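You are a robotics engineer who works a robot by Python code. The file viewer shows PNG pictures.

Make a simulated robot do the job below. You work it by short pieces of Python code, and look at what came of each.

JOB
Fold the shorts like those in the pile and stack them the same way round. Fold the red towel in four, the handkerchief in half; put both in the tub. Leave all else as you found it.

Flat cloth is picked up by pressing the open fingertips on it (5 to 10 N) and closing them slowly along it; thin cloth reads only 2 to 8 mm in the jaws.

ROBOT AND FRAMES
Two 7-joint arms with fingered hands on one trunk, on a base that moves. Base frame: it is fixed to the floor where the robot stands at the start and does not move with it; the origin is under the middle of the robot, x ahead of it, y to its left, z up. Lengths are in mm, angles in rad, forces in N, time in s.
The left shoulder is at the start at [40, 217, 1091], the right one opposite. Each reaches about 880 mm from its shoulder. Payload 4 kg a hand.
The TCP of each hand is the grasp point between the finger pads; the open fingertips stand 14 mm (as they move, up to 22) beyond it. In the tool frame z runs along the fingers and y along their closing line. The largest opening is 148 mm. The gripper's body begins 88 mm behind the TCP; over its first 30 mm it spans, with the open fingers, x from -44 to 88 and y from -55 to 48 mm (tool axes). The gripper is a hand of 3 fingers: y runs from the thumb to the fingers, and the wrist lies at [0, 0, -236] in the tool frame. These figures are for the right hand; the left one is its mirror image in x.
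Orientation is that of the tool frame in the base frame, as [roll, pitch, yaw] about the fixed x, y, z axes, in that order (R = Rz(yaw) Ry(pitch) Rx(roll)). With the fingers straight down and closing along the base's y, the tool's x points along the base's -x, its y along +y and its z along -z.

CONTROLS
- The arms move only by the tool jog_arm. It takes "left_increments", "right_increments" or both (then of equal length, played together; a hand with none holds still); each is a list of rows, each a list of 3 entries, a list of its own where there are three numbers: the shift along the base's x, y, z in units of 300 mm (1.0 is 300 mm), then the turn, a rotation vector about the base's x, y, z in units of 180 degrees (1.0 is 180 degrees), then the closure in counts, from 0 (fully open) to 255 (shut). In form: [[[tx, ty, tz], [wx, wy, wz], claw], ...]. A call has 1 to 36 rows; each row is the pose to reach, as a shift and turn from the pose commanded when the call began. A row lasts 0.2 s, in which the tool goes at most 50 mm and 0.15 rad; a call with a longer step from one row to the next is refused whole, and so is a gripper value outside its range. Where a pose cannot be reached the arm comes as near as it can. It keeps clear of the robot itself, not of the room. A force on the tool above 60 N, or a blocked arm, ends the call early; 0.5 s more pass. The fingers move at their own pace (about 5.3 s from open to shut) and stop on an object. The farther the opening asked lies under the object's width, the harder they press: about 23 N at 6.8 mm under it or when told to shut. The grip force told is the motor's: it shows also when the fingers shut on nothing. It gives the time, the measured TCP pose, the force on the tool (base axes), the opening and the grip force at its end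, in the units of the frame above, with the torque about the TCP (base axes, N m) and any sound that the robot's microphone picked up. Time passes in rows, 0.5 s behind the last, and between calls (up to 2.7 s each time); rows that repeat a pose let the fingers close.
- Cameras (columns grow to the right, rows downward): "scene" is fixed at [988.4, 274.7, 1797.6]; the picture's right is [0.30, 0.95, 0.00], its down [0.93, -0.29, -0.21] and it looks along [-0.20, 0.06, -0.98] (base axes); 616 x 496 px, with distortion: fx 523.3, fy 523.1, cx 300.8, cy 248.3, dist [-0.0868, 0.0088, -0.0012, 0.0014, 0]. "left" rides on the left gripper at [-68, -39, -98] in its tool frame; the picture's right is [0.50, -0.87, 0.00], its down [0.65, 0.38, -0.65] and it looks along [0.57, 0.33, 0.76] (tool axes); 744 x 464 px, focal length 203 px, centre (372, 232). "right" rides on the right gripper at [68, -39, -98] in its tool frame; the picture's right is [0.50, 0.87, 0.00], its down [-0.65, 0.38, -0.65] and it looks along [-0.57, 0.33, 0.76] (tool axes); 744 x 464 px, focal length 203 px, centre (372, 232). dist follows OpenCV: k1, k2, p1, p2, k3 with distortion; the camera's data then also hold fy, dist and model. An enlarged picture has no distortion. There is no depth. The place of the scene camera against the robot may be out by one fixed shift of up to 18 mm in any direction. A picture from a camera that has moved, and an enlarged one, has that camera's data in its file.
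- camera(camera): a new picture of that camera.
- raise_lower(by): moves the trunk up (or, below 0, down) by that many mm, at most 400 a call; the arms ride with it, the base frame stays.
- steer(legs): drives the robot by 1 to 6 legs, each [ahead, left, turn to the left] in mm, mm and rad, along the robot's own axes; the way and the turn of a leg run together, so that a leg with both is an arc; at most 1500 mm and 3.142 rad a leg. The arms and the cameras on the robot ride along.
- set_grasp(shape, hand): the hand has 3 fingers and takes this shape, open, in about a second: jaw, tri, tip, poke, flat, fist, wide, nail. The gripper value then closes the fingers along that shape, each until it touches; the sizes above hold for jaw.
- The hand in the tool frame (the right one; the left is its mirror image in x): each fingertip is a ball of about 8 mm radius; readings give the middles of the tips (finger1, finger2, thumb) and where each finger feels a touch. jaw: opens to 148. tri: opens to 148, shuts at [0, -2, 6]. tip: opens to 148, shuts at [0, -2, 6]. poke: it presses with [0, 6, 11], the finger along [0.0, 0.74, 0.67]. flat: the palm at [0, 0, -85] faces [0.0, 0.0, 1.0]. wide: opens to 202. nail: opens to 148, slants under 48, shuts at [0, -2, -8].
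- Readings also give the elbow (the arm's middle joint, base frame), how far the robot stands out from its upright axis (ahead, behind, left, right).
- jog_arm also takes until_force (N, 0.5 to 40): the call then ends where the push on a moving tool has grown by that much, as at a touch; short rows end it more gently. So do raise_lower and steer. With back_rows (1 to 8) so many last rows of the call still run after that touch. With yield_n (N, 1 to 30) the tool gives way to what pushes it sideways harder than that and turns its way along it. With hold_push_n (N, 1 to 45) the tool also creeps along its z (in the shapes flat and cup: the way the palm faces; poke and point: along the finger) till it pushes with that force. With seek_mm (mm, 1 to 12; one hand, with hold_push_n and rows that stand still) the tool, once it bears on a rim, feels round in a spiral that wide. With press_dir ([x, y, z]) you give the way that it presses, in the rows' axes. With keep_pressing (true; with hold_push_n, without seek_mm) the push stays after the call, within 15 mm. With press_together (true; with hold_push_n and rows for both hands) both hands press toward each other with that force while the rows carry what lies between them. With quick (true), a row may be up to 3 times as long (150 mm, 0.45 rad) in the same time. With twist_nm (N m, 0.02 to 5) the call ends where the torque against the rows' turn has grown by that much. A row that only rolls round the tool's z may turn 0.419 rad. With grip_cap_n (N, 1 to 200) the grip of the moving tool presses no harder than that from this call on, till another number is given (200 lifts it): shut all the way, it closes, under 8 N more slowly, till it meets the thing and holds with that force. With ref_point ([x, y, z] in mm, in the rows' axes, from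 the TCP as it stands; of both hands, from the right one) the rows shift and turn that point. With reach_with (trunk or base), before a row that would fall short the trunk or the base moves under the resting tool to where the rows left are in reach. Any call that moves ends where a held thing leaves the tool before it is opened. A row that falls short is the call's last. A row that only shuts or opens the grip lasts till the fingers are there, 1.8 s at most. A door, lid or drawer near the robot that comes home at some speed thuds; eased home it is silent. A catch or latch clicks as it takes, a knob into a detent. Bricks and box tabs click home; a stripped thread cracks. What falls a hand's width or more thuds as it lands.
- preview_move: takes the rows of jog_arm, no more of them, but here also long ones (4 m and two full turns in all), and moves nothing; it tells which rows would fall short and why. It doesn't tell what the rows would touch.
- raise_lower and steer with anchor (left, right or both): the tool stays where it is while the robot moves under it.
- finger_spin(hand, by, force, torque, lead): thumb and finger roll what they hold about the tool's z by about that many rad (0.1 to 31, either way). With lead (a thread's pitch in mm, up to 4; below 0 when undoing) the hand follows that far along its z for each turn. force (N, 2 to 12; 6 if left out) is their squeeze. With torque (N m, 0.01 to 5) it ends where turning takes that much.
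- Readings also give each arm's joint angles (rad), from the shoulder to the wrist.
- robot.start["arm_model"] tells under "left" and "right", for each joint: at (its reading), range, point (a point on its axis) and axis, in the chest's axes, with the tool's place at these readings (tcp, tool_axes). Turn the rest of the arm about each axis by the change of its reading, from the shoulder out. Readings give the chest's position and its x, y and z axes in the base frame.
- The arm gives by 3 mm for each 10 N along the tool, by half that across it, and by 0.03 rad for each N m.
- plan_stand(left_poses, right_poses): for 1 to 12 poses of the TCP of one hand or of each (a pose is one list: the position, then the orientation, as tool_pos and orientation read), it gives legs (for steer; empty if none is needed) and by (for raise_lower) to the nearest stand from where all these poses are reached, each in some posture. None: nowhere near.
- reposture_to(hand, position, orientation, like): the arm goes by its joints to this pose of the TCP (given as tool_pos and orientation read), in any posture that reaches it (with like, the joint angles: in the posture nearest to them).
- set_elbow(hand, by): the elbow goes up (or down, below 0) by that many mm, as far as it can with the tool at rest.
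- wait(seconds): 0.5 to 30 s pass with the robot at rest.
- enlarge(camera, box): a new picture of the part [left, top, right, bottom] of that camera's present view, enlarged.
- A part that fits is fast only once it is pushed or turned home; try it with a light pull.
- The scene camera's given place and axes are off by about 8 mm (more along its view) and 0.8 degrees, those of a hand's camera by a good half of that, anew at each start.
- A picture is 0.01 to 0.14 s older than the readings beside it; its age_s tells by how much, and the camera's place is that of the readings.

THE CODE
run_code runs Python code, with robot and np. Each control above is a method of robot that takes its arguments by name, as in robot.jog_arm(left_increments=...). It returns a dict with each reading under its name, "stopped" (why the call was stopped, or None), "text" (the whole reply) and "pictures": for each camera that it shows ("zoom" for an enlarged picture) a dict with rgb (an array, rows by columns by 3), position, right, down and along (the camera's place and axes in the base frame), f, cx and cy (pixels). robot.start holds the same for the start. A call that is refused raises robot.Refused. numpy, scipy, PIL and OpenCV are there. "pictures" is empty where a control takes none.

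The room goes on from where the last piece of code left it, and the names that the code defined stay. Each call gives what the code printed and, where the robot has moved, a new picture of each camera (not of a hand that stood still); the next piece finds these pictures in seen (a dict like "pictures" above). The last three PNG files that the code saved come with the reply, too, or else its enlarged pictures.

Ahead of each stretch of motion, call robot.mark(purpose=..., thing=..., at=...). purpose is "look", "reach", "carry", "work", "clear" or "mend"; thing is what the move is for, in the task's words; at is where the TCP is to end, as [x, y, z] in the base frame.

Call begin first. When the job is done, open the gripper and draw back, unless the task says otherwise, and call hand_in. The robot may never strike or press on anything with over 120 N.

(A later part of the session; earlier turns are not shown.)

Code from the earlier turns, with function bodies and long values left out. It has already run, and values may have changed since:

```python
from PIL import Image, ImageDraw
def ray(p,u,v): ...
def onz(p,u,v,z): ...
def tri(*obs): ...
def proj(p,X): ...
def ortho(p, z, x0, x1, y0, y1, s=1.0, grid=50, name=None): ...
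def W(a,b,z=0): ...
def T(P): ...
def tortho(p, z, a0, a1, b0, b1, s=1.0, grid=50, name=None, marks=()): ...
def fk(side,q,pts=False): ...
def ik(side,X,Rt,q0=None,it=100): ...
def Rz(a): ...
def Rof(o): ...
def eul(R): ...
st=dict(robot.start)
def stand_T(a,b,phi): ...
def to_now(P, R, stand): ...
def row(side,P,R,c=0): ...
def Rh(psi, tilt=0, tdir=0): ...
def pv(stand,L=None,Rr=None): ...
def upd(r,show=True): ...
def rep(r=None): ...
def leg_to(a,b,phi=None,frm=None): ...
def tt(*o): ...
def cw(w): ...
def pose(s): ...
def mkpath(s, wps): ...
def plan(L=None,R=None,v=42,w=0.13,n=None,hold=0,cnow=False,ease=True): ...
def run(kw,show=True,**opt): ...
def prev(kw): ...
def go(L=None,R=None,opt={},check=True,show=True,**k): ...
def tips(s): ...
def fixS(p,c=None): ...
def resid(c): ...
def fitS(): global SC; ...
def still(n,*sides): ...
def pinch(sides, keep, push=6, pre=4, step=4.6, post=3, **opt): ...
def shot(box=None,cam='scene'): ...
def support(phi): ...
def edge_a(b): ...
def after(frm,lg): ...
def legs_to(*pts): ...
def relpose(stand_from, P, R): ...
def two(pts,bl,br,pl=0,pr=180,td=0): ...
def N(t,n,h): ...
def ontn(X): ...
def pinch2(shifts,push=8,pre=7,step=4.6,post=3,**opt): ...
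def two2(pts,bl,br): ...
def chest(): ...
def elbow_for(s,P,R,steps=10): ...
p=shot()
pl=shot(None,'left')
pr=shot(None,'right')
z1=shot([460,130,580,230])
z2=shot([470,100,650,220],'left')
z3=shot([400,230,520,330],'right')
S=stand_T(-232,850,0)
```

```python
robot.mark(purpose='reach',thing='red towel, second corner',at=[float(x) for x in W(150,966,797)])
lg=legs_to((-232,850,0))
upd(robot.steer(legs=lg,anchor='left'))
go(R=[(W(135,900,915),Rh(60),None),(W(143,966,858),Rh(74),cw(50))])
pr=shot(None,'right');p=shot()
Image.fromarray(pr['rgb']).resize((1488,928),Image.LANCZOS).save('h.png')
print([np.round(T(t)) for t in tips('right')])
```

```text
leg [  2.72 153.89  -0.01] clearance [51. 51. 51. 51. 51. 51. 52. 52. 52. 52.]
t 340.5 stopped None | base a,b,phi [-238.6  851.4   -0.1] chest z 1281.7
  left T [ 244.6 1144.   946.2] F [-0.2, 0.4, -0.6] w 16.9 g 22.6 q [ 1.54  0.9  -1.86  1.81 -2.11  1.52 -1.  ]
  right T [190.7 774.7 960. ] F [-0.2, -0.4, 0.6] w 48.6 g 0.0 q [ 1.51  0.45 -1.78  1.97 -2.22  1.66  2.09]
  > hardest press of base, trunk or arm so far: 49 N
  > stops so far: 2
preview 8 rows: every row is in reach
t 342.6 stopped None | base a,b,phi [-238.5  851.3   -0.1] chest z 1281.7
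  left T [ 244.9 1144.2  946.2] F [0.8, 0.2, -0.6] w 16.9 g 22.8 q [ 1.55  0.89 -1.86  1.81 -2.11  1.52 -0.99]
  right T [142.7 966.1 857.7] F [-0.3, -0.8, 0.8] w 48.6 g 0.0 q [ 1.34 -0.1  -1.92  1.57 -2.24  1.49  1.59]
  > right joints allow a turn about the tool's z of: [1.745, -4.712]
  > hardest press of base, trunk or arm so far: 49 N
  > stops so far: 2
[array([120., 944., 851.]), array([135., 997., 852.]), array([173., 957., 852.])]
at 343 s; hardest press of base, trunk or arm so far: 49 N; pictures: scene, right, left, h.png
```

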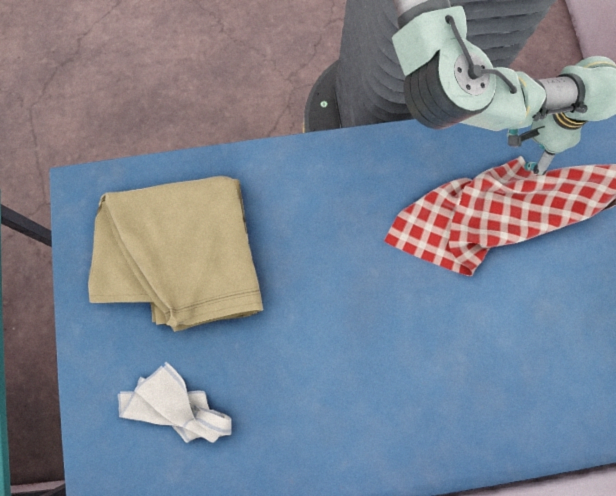

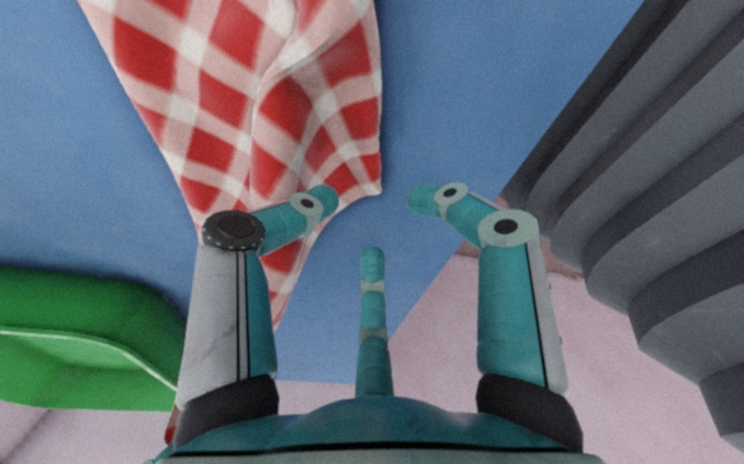

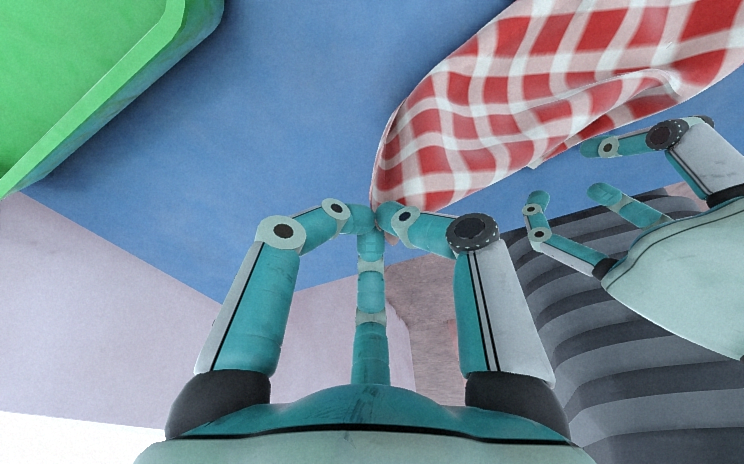

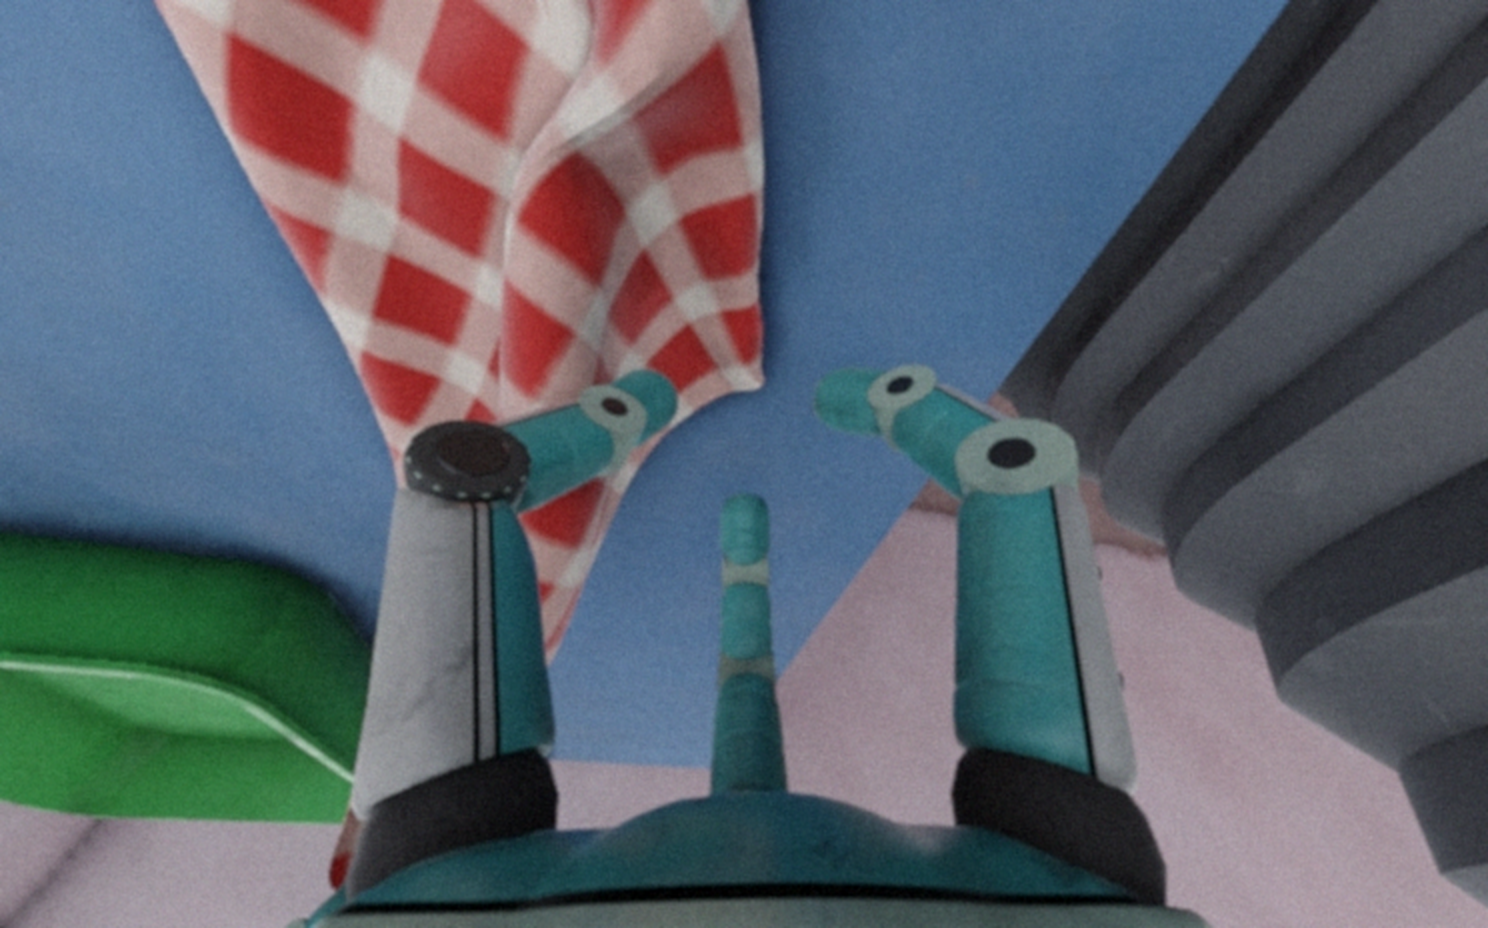

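```python
print(tt((p,519.5,157),(pr,382,192.5)),tt((pl,533,168),(pr,382,192.5)))
z=shot([260,80,470,260],'right')
I=Image.fromarray(z['rgb']);D=ImageDraw.Draw(I)
for t in tips('right'):
    tt0=T(t)
    for zz,c in((830,'yellow'),(810,'cyan'),(791,'blue')):
        u,v=proj(z,W(tt0[0],tt0[1],zz)[None])[0];D.ellipse([u-4,v-4,u+4,v+4],outline=c,width=2)
I.resize((I.width*2,I.height*2),Image.LANCZOS).save('h.png')
```

```text
(array([129. , 980.7, 783.3]), array([2.4, 2.4])) (array([134.7, 971.2, 802.6]), array([2.9, 2.9]))
at 343 s; hardest press of base, trunk or arm so far: 49 N; pictures: h.png
```

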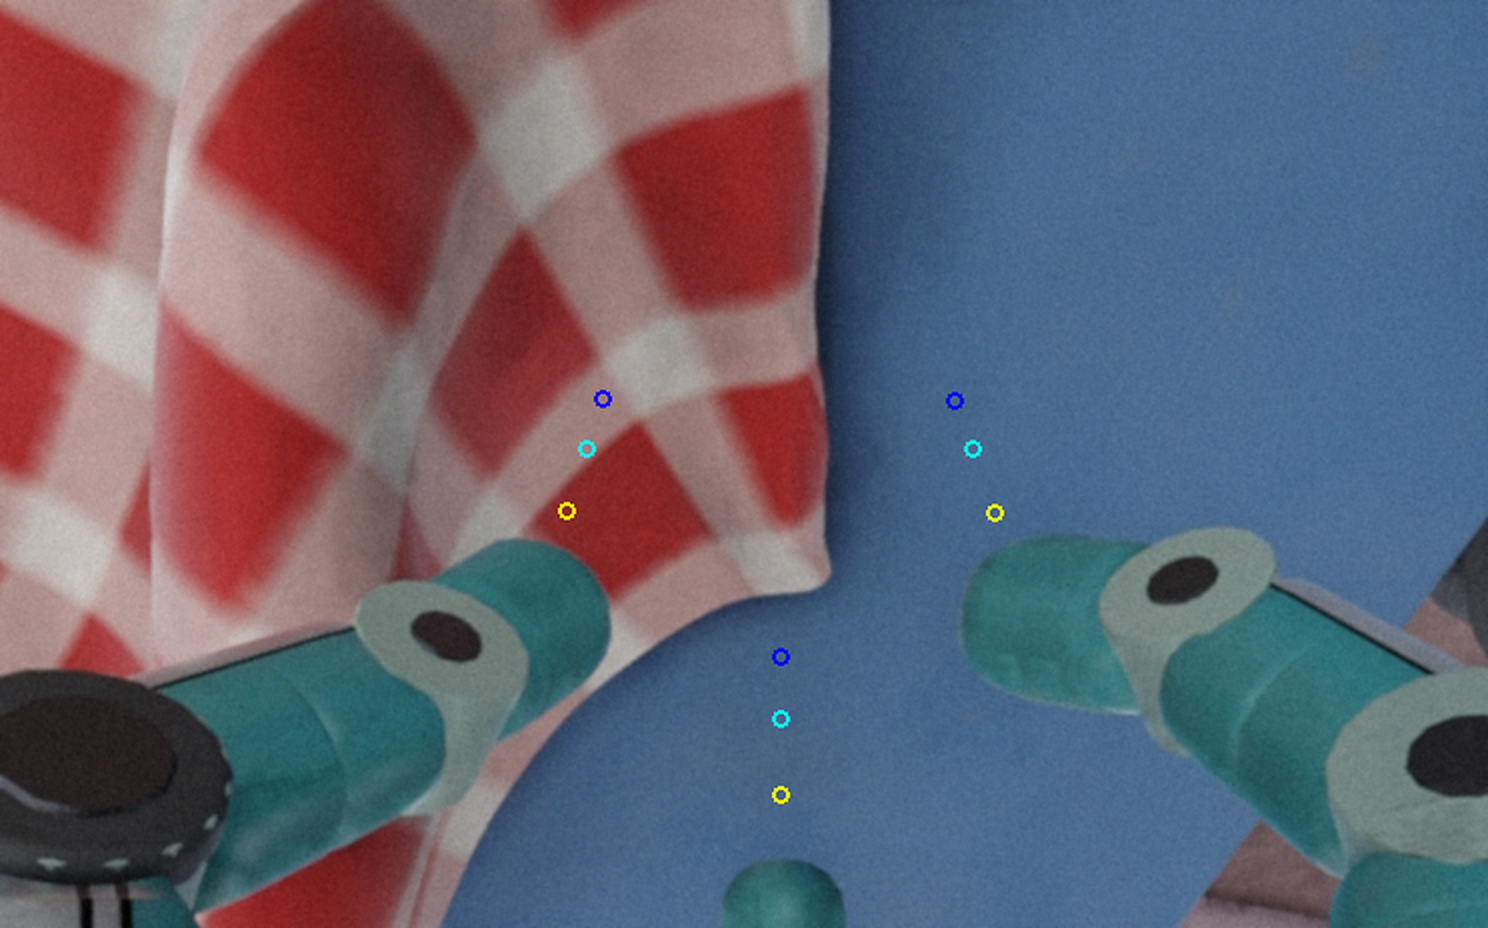

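```python
go(R=[(W(143,967,807),Rh(74),None)],v=25,show=False)
pinch(['right'],1,push=6,pre=7)
z=shot([260,120,480,300],'right');Image.fromarray(z['rgb']).save('h.png')
```

```text
preview 4 rows: every row is in reach
t 348.2 stopped None | base a,b,phi [-238.5  851.3   -0.1] chest z 1281.8
  left T [ 244.5 1144.3  946.1] F [0.8, -0.4, -1.0] w 16.9 g 23.5 q [ 1.54  0.89 -1.86  1.81 -2.11  1.52 -0.99]
  right T [166.6 961.8 793.8] F [-1.3, 0.7, 6.0] w 19.5 g 22.7 q [ 1.22 -0.11 -1.96  1.36 -2.26  1.37  1.49]
  > left_mean force: [0.64, -0.37, -1.03]
  > right_mean force: [-1.39, 0.7, 5.94]
  > right joints allow a turn about the tool's z of: [1.92, -4.538]
  > hardest press of base, trunk or arm so far: 49 N
  > stops so far: 2
at 348 s; hardest press of base, trunk or arm so far: 49 N; pictures: scene, right, h.png
```

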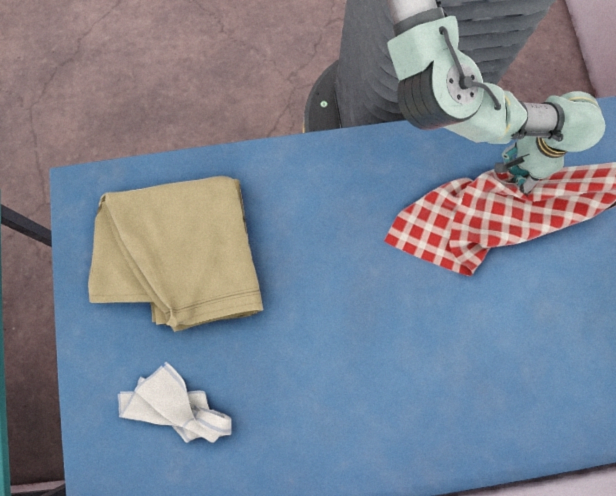

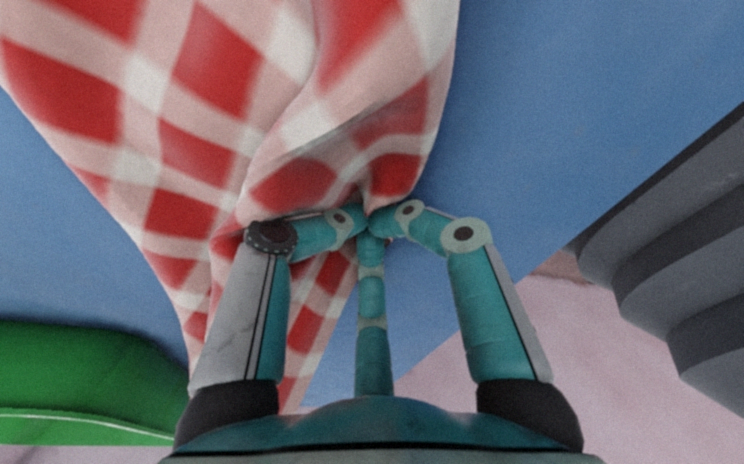

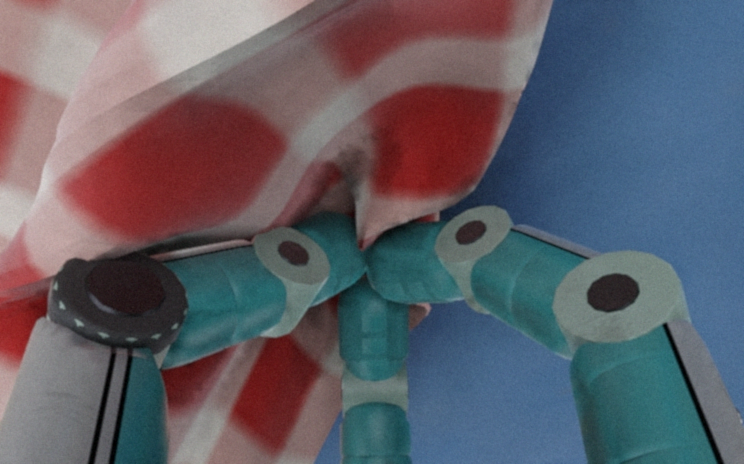

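```python
robot.mark(purpose='work',thing='red towel: lift by two corners to hang it out',at=[float(x) for x in W(170,735,1330)])
go(L=[(W(225,1120,960),Rh(15),None),(W(190,1060,1010),Rh(30,5),None)],R=[(W(165,945,850),Rh(80),None),(W(175,830,1005),Rh(115,5),None)],v=35)
```

```text
preview 10 rows: every row is in reach
t 350.8 stopped None | base a,b,phi [-238.5  851.3   -0.1] chest z 1281.7
  left T [ 190.  1060.2 1010.1] F [0.1, 0.4, -1.0] w 16.9 g 23.2 q [ 1.59  0.83 -1.73  2.18 -2.26  1.72 -0.2 ]
  right T [ 175.   828.9 1003.7] F [-0.3, 0.4, 0.1] w 18.5 g 23.1 q [ 1.75  0.27 -1.93  2.04 -2.06  1.46  0.9 ]
  > left joints allow a turn about the tool's z of: [2.967, -3.665]
  > right joints allow a turn about the tool's z of: [2.793, -4.014]
  > hardest press of base, trunk or arm so far: 49 N
  > stops so far: 2
at 351 s; hardest press of base, trunk or arm so far: 49 N; pictures: scene, right, left
```

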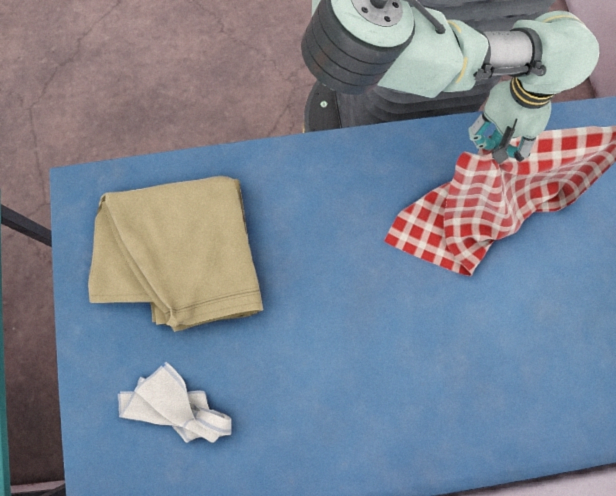

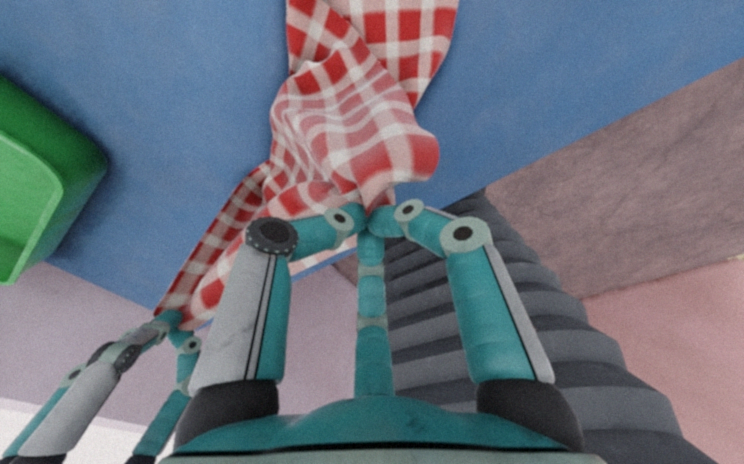

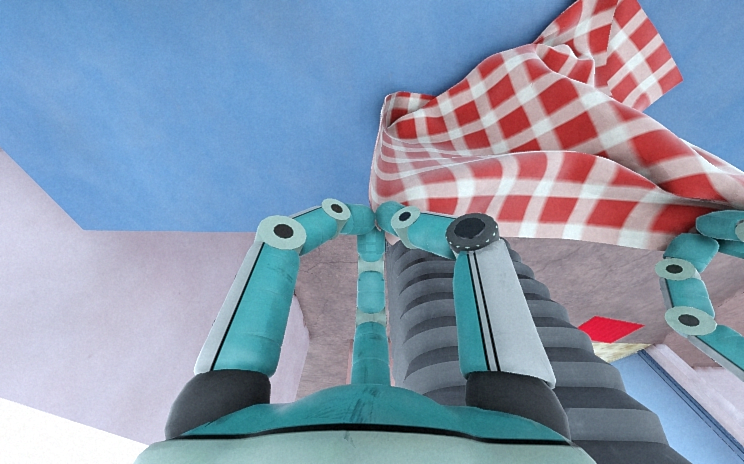

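```python
go(L=[(W(190,1010,1170),Rh(40,18),None),(W(170,968,1335),Rh(45,32),None)],R=[(W(190,772,1170),Rh(128,18),None),(W(170,728,1335),Rh(135,32),None)],v=38,hold=3)
print(st['left_mean force'],st['right_mean force'])
```

```text
preview 14 rows: every row is in reach
t 355.2 stopped None | base a,b,phi [-238.5  851.3   -0.1] chest z 1281.1
  left T [ 170.3  967.5 1334.3] F [-0.5, -1.3, -0.7] w 15.3 g 22.8 q [ 2.25  0.57 -1.38  2.17 -2.08  2.14  0.11]
  right T [ 170.   727.8 1334.7] F [-0.1, -0.3, -0.2] w 18.2 g 23.0 q [ 2.54  0.61 -1.75  2.19 -1.78  1.71  0.22]
  > left_mean force: [-1.07, -1.06, -1.39]
  > right_mean force: [0.03, 0.01, -0.01]
  > left joints allow a turn about the tool's z of: [3.142, -3.316]
  > right joints allow a turn about the tool's z of: [3.316, -3.142]
  > hardest press of base, trunk or arm so far: 49 N
  > stops so far: 2
[-1.07, -1.06, -1.39] [0.03, 0.01, -0.01]
at 355 s; hardest press of base, trunk or arm so far: 49 N; pictures: scene, right, left
```

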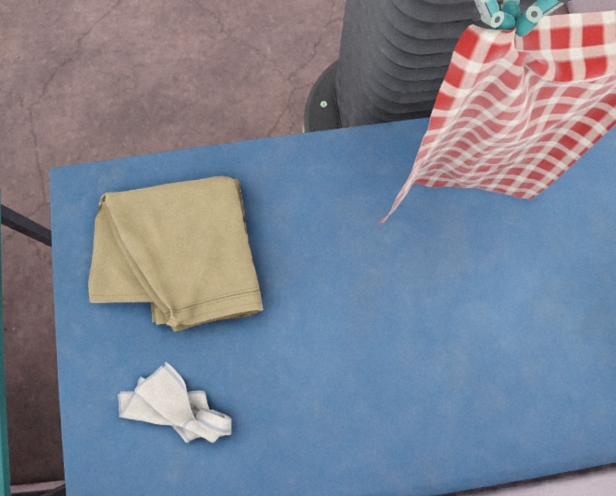

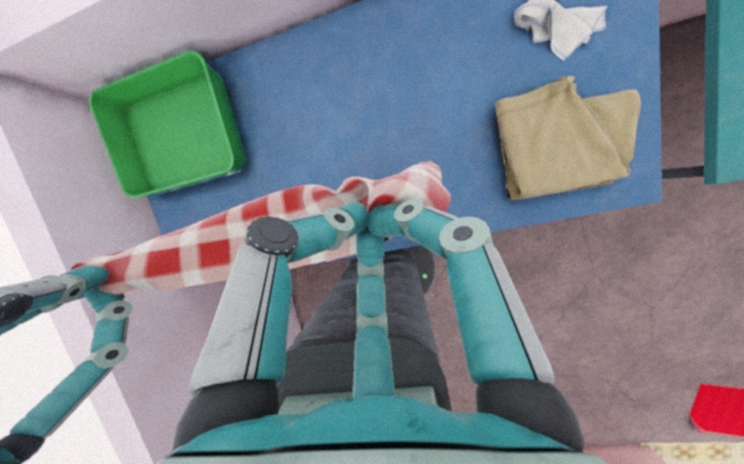

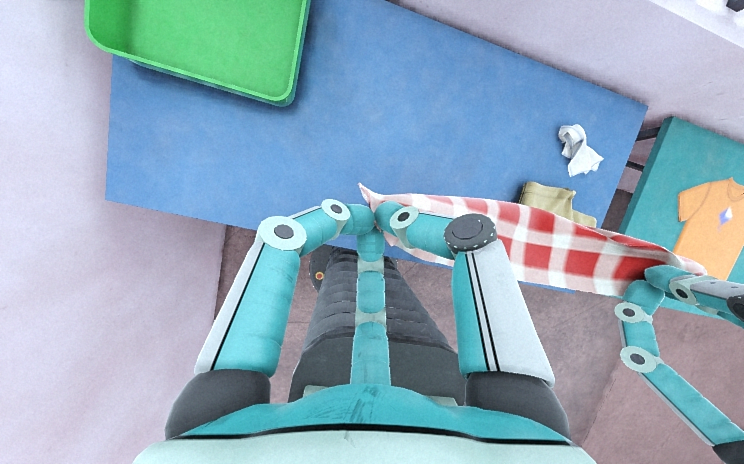

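```python
p=shot();pl=shot(None,'left');pr=shot(None,'right')
z=shot([346,0,616,250]);Image.fromarray(z['rgb']).resize((z['rgb'].shape[1]*2,z['rgb'].shape[0]*2),Image.LANCZOS).save('s.png')
Image.fromarray(np.vstack([pl['rgb'],pr['rgb']])).resize((1116,1392),Image.LANCZOS).save('h.png')
print(tt((p,530,198),(pl,360,183)))
for zz in (790,820,850,880): print(zz,[np.round(T(onz(p,u,v,zz))) for u,v in((530,198),(381,222),(413,183))])
```

```text
(array([232.9, 948.6, 840.9]), array([1.8, 1.8]))
790 [array([222., 975., 790.]), array([228., 663., 790.]), array([157., 742., 790.])]
820 [array([229., 960., 820.]), array([235., 657., 820.]), array([166., 734., 820.])]
850 [array([237., 945., 850.]), array([242., 651., 850.]), array([175., 726., 850.])]
880 [array([244., 930., 880.]), array([249., 645., 880.]), array([184., 717., 880.])]
at 358 s; hardest press of base, trunk or arm so far: 49 N; pictures: s.png, h.png
```

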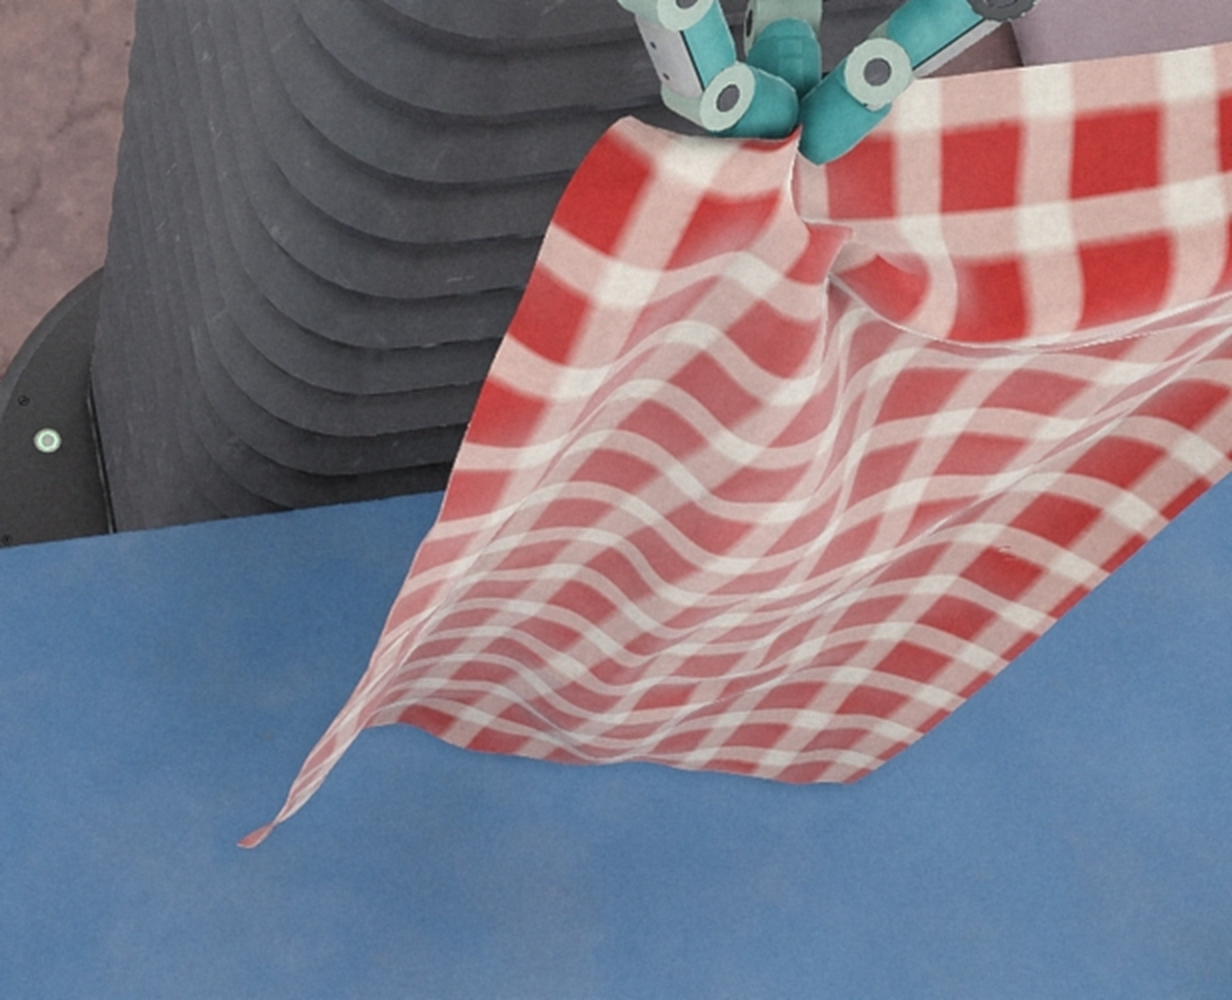

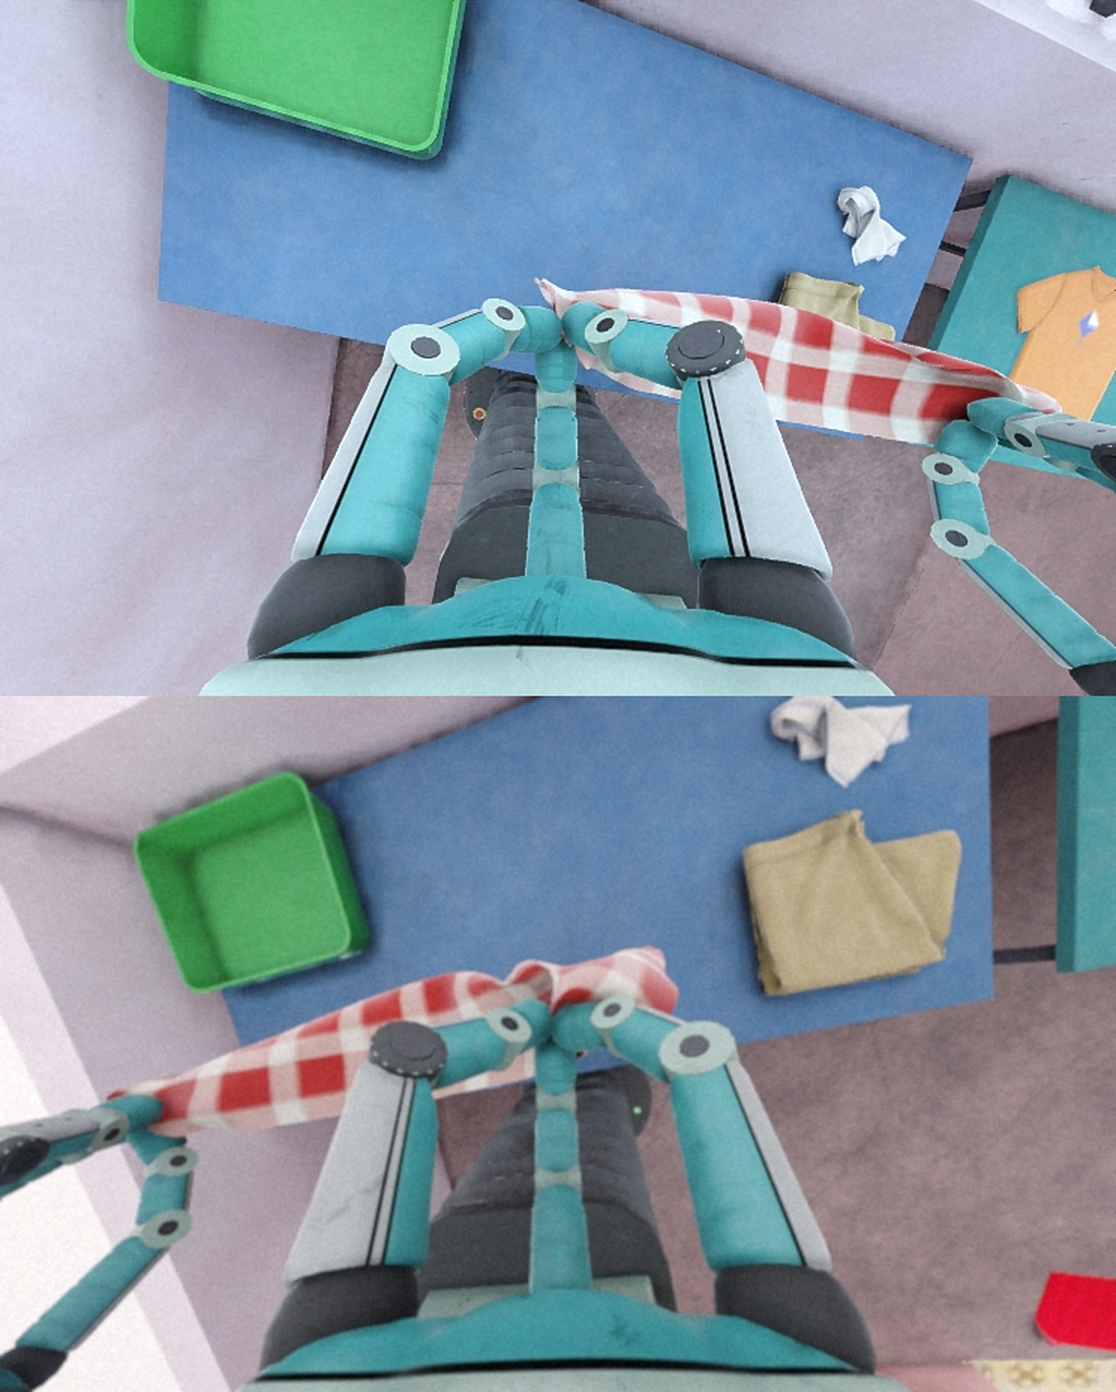

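```python
robot.mark(purpose='work',thing='red towel: lay the first half flat',at=[float(x) for x in W(455,848,1095)])
pts=[(105,1312,14),(92,1285,10),(140,1255,15),(230,1222,24),(340,1165,34),(455,1095,40)]
kw=plan(**two(pts,971,725,45,135),v=24)
print(len(kw['left_increments']))
if prev(kw): run(kw)
p=shot();tortho(p,786,0,600,550,1150,s=1.6,name='o.png');
```

```text
24
preview 24 rows: every row is in reach
t 363.5 stopped None | base a,b,phi [-238.5  851.3   -0.1] chest z 1282.5
  left T [ 454.6  971.3 1095.3] F [-1.3, -1.2, -1.3] w 15.3 g 23.4 q [ 1.62  0.46 -1.66  1.58 -2.61  1.46  0.05]
  right T [ 454.7  725.6 1095.1] F [-0.2, 0.0, 0.2] w 18.2 g 22.7 q [ 1.84  0.43 -2.02  1.58 -2.37  1.16  0.28]
  > left joints allow a turn about the tool's z of: [3.665, -3.142]
  > right joints allow a turn about the tool's z of: [3.142, -3.665]
  > hardest press of base, trunk or arm so far: 49 N
  > stops so far: 2
at 364 s; hardest press of base, trunk or arm so far: 49 N; pictures: scene, right, left, o.png
```

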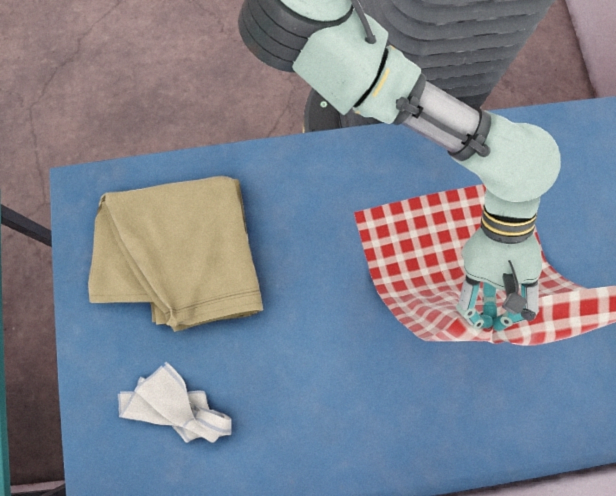

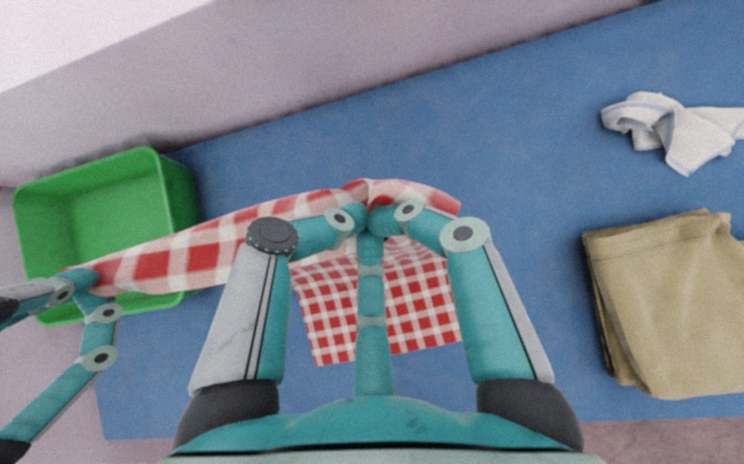

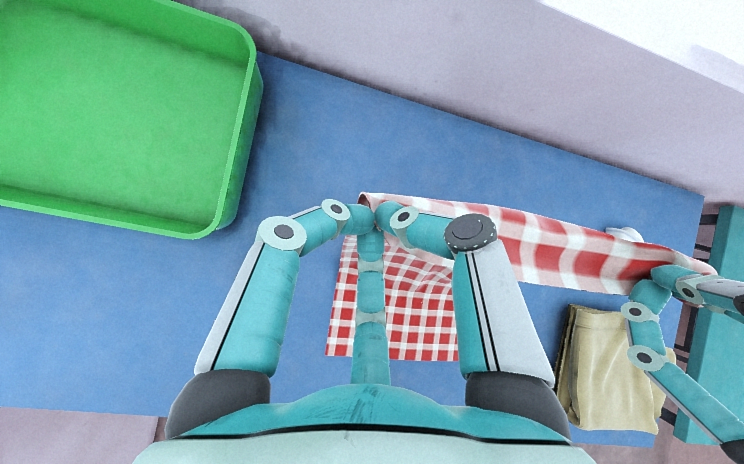

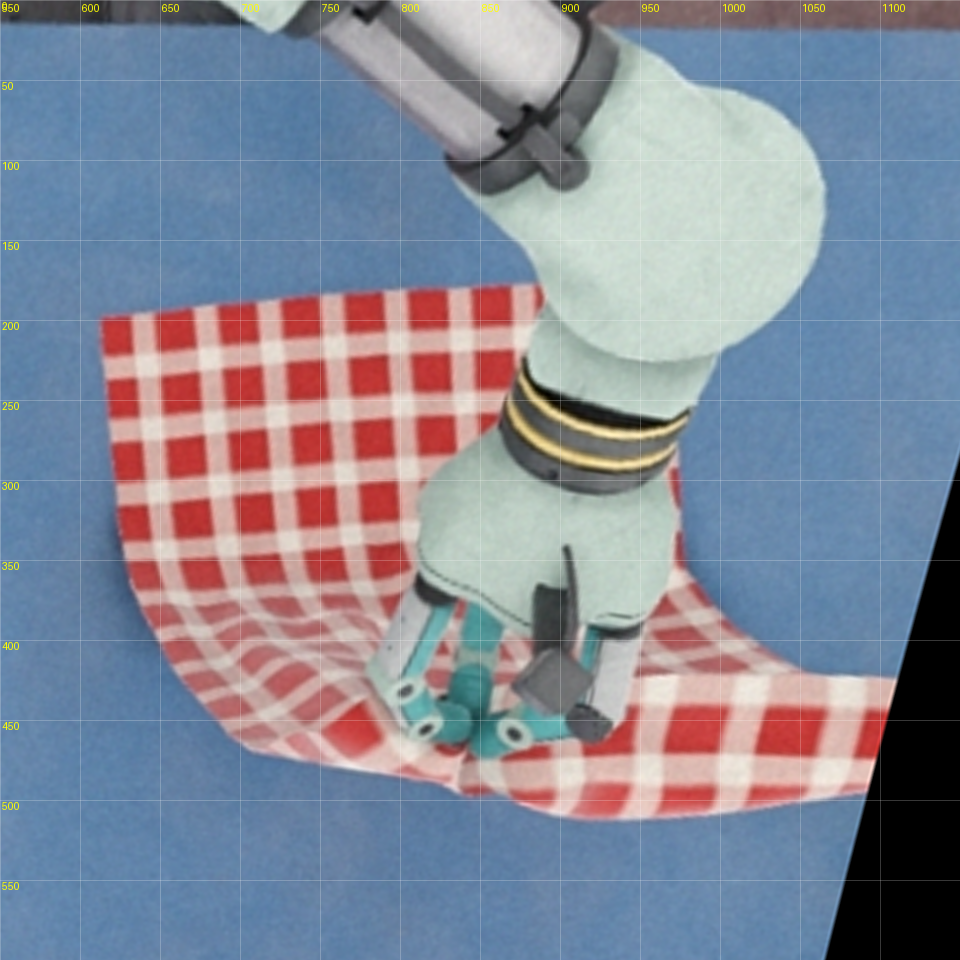

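```python
pl=shot(None,'left');pr=shot(None,'right')
a=tortho(pl,786,100,450,560,1060,s=1.6);b=tortho(pr,786,100,450,560,1060,s=1.6)
Image.fromarray(np.vstack([a,b])).save('o.png')
z=shot([330,160,560,300],'left');z2=shot([250,150,480,290],'right');Image.fromarray(np.vstack([z['rgb'],z2['rgb']])).save('h.png')
```

```text
at 364 s; hardest press of base, trunk or arm so far: 49 N; pictures: o.png, h.png
```

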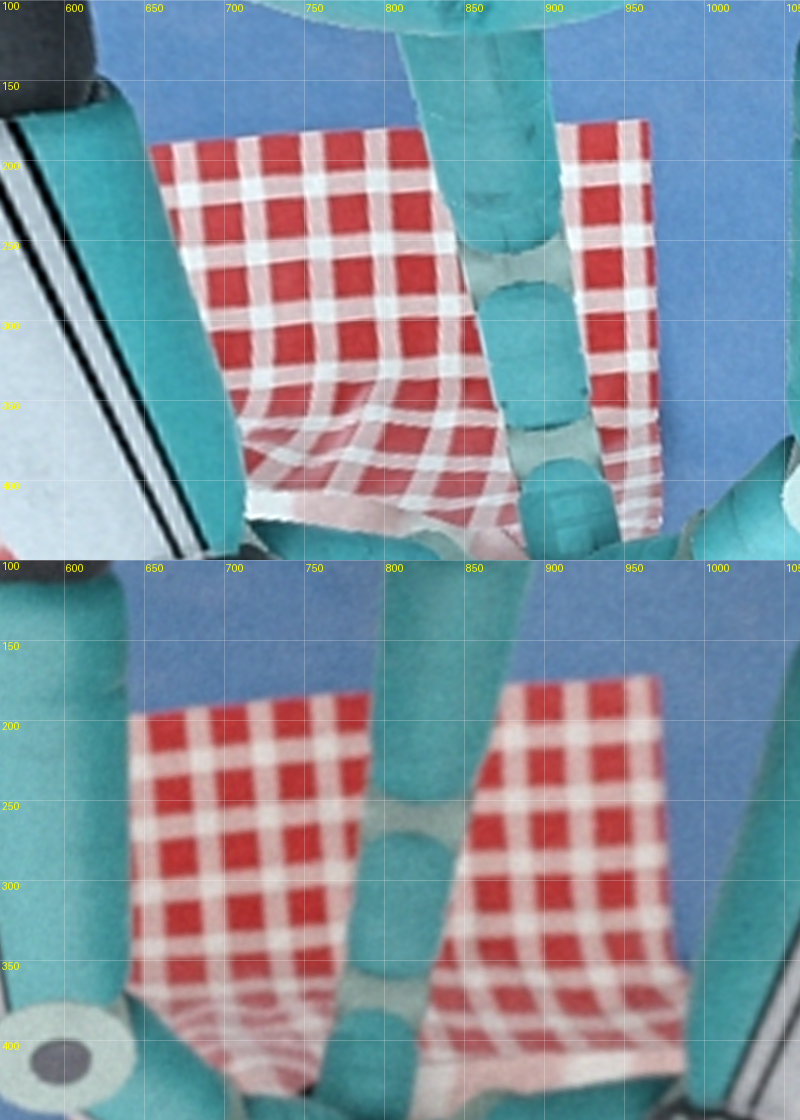

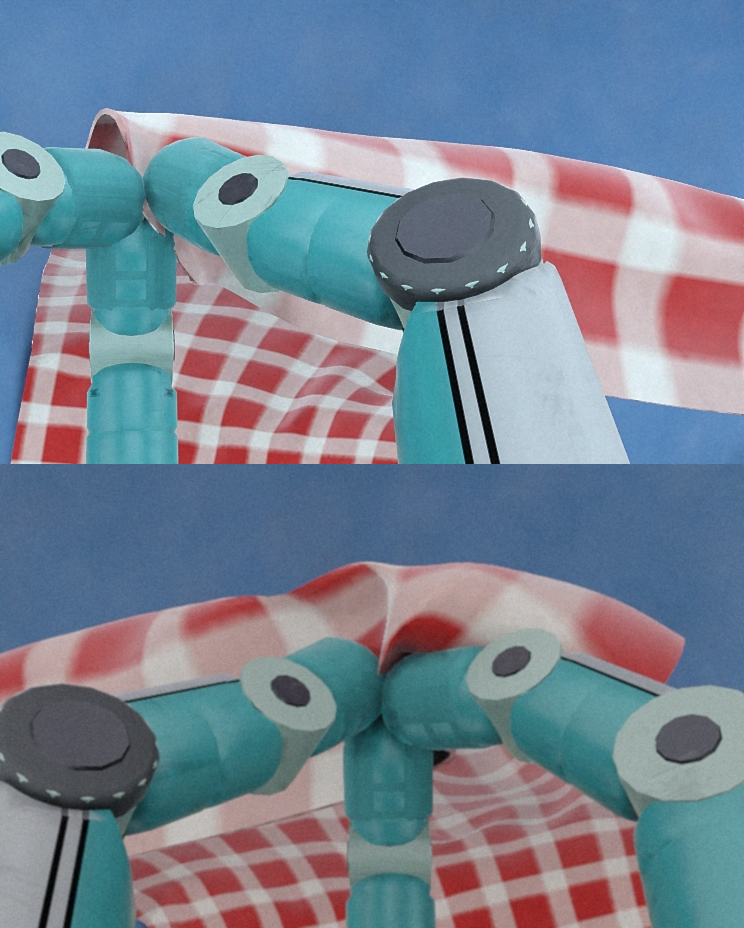

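```python
robot.mark(purpose='work',thing='red towel: first fold',at=[float(x) for x in W(202,834,800)])
pts=[(478,1040,38),(455,985,32),(385,935,22),(300,880,10),(228,832,2)]
fr=[0.1,0.3,0.6,0.9,1]
L=[(W(a-9*f,971-14*f,z),Rh(45,t),None) for (a,z,t),f in zip(pts,fr)]
R=[(W(a+9*f,725-14*f,z),Rh(135,t),None) for (a,z,t),f in zip(pts,fr)]
go(L=L,R=R,v=26)
p=shot();pl=shot(None,'left');pr=shot(None,'right')
tortho(p,790,100,560,550,1100,s=1.8,name='o.png');
```

```text
preview 17 rows: every row is in reach
t 368.1 stopped None | base a,b,phi [-238.5  851.3   -0.1] chest z 1281.6
  left T [218.2 957.4 832.1] F [0.8, 0.3, -0.2] w 15.3 g 22.6 q [ 1.21  0.47 -1.76  1.74 -2.45  1.52  0.14]
  right T [237.2 710.  832. ] F [0.1, 0.0, 0.7] w 18.2 g 23.0 q [ 1.45  0.47 -2.12  1.7  -2.14  1.15  0.25]
  > left joints allow a turn about the tool's z of: [3.491, -3.142]
  > right joints allow a turn about the tool's z of: [3.316, -3.316]
  > hardest press of base, trunk or arm so far: 49 N
  > stops so far: 2
at 368 s; hardest press of base, trunk or arm so far: 49 N; pictures: scene, right, left, o.png
```

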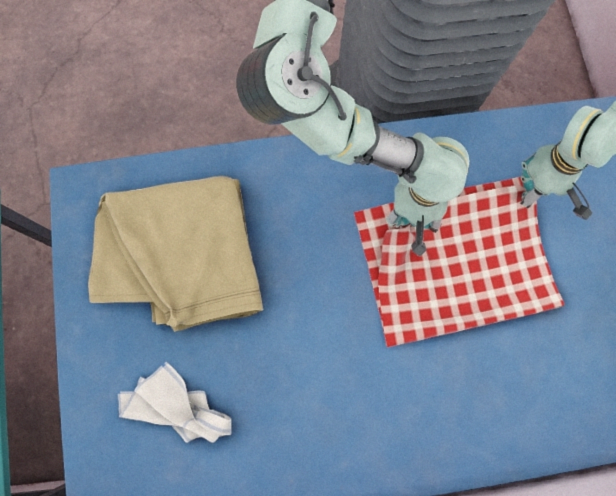

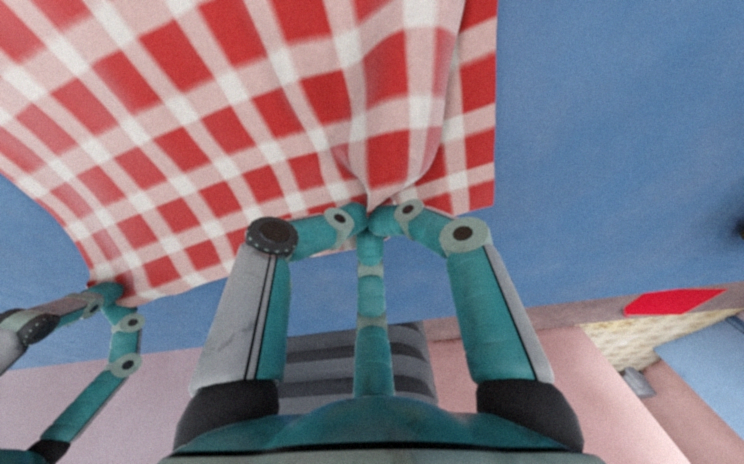

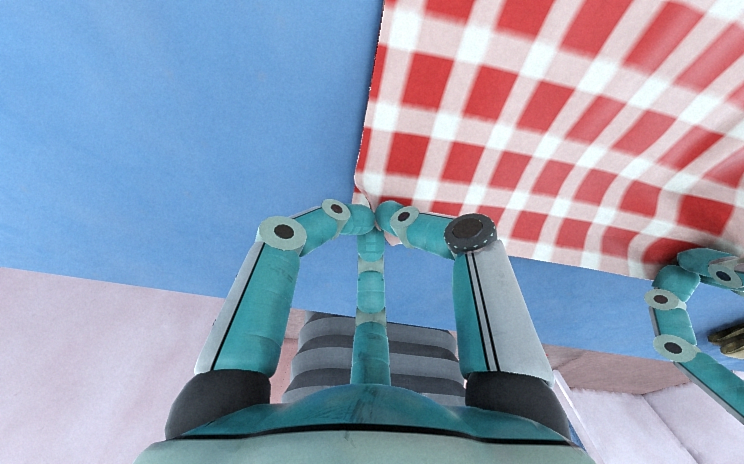

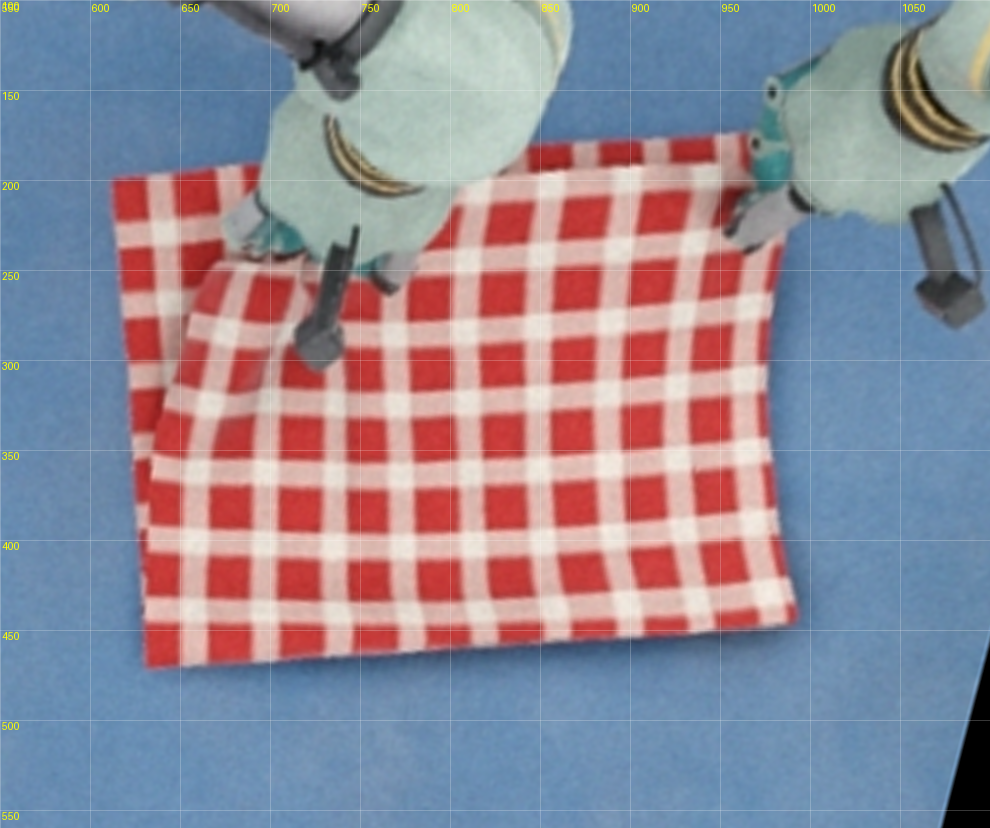

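```python
go(L=[(W(200,956,812),Rh(45),None),(W(194,956,802),Rh(45),None)],R=[(W(219,708,812),Rh(135),None),(W(213,707,802),Rh(135),None)],v=14)
z=shot([230,120,530,310],'right');z2=shot([280,130,580,320],'left');Image.fromarray(np.vstack([z['rgb'],z2['rgb']])).save('h.png')
p=shot();tortho(p,790,100,560,550,1100,s=1.8,name='o.png');
```

```text
preview 5 rows: every row is in reach
t 369.8 stopped None | base a,b,phi [-238.5  851.3   -0.1] chest z 1281.6
  left T [194.4 955.7 802.1] F [0.1, -0.2, -0.4] w 15.3 g 23.2 q [ 1.15  0.46 -1.78  1.73 -2.47  1.5   0.16]
  right T [213.1 707.1 801.9] F [-0.2, 0.0, 1.0] w 18.2 g 23.1 q [ 1.39  0.47 -2.13  1.7  -2.18  1.13  0.28]
  > left joints allow a turn about the tool's z of: [3.665, -3.142]
  > right joints allow a turn about the tool's z of: [3.316, -3.491]
  > hardest press of base, trunk or arm so far: 49 N
  > stops so far: 2
at 370 s; hardest press of base, trunk or arm so far: 49 N; pictures: scene, right, left, h.png, o.png
```

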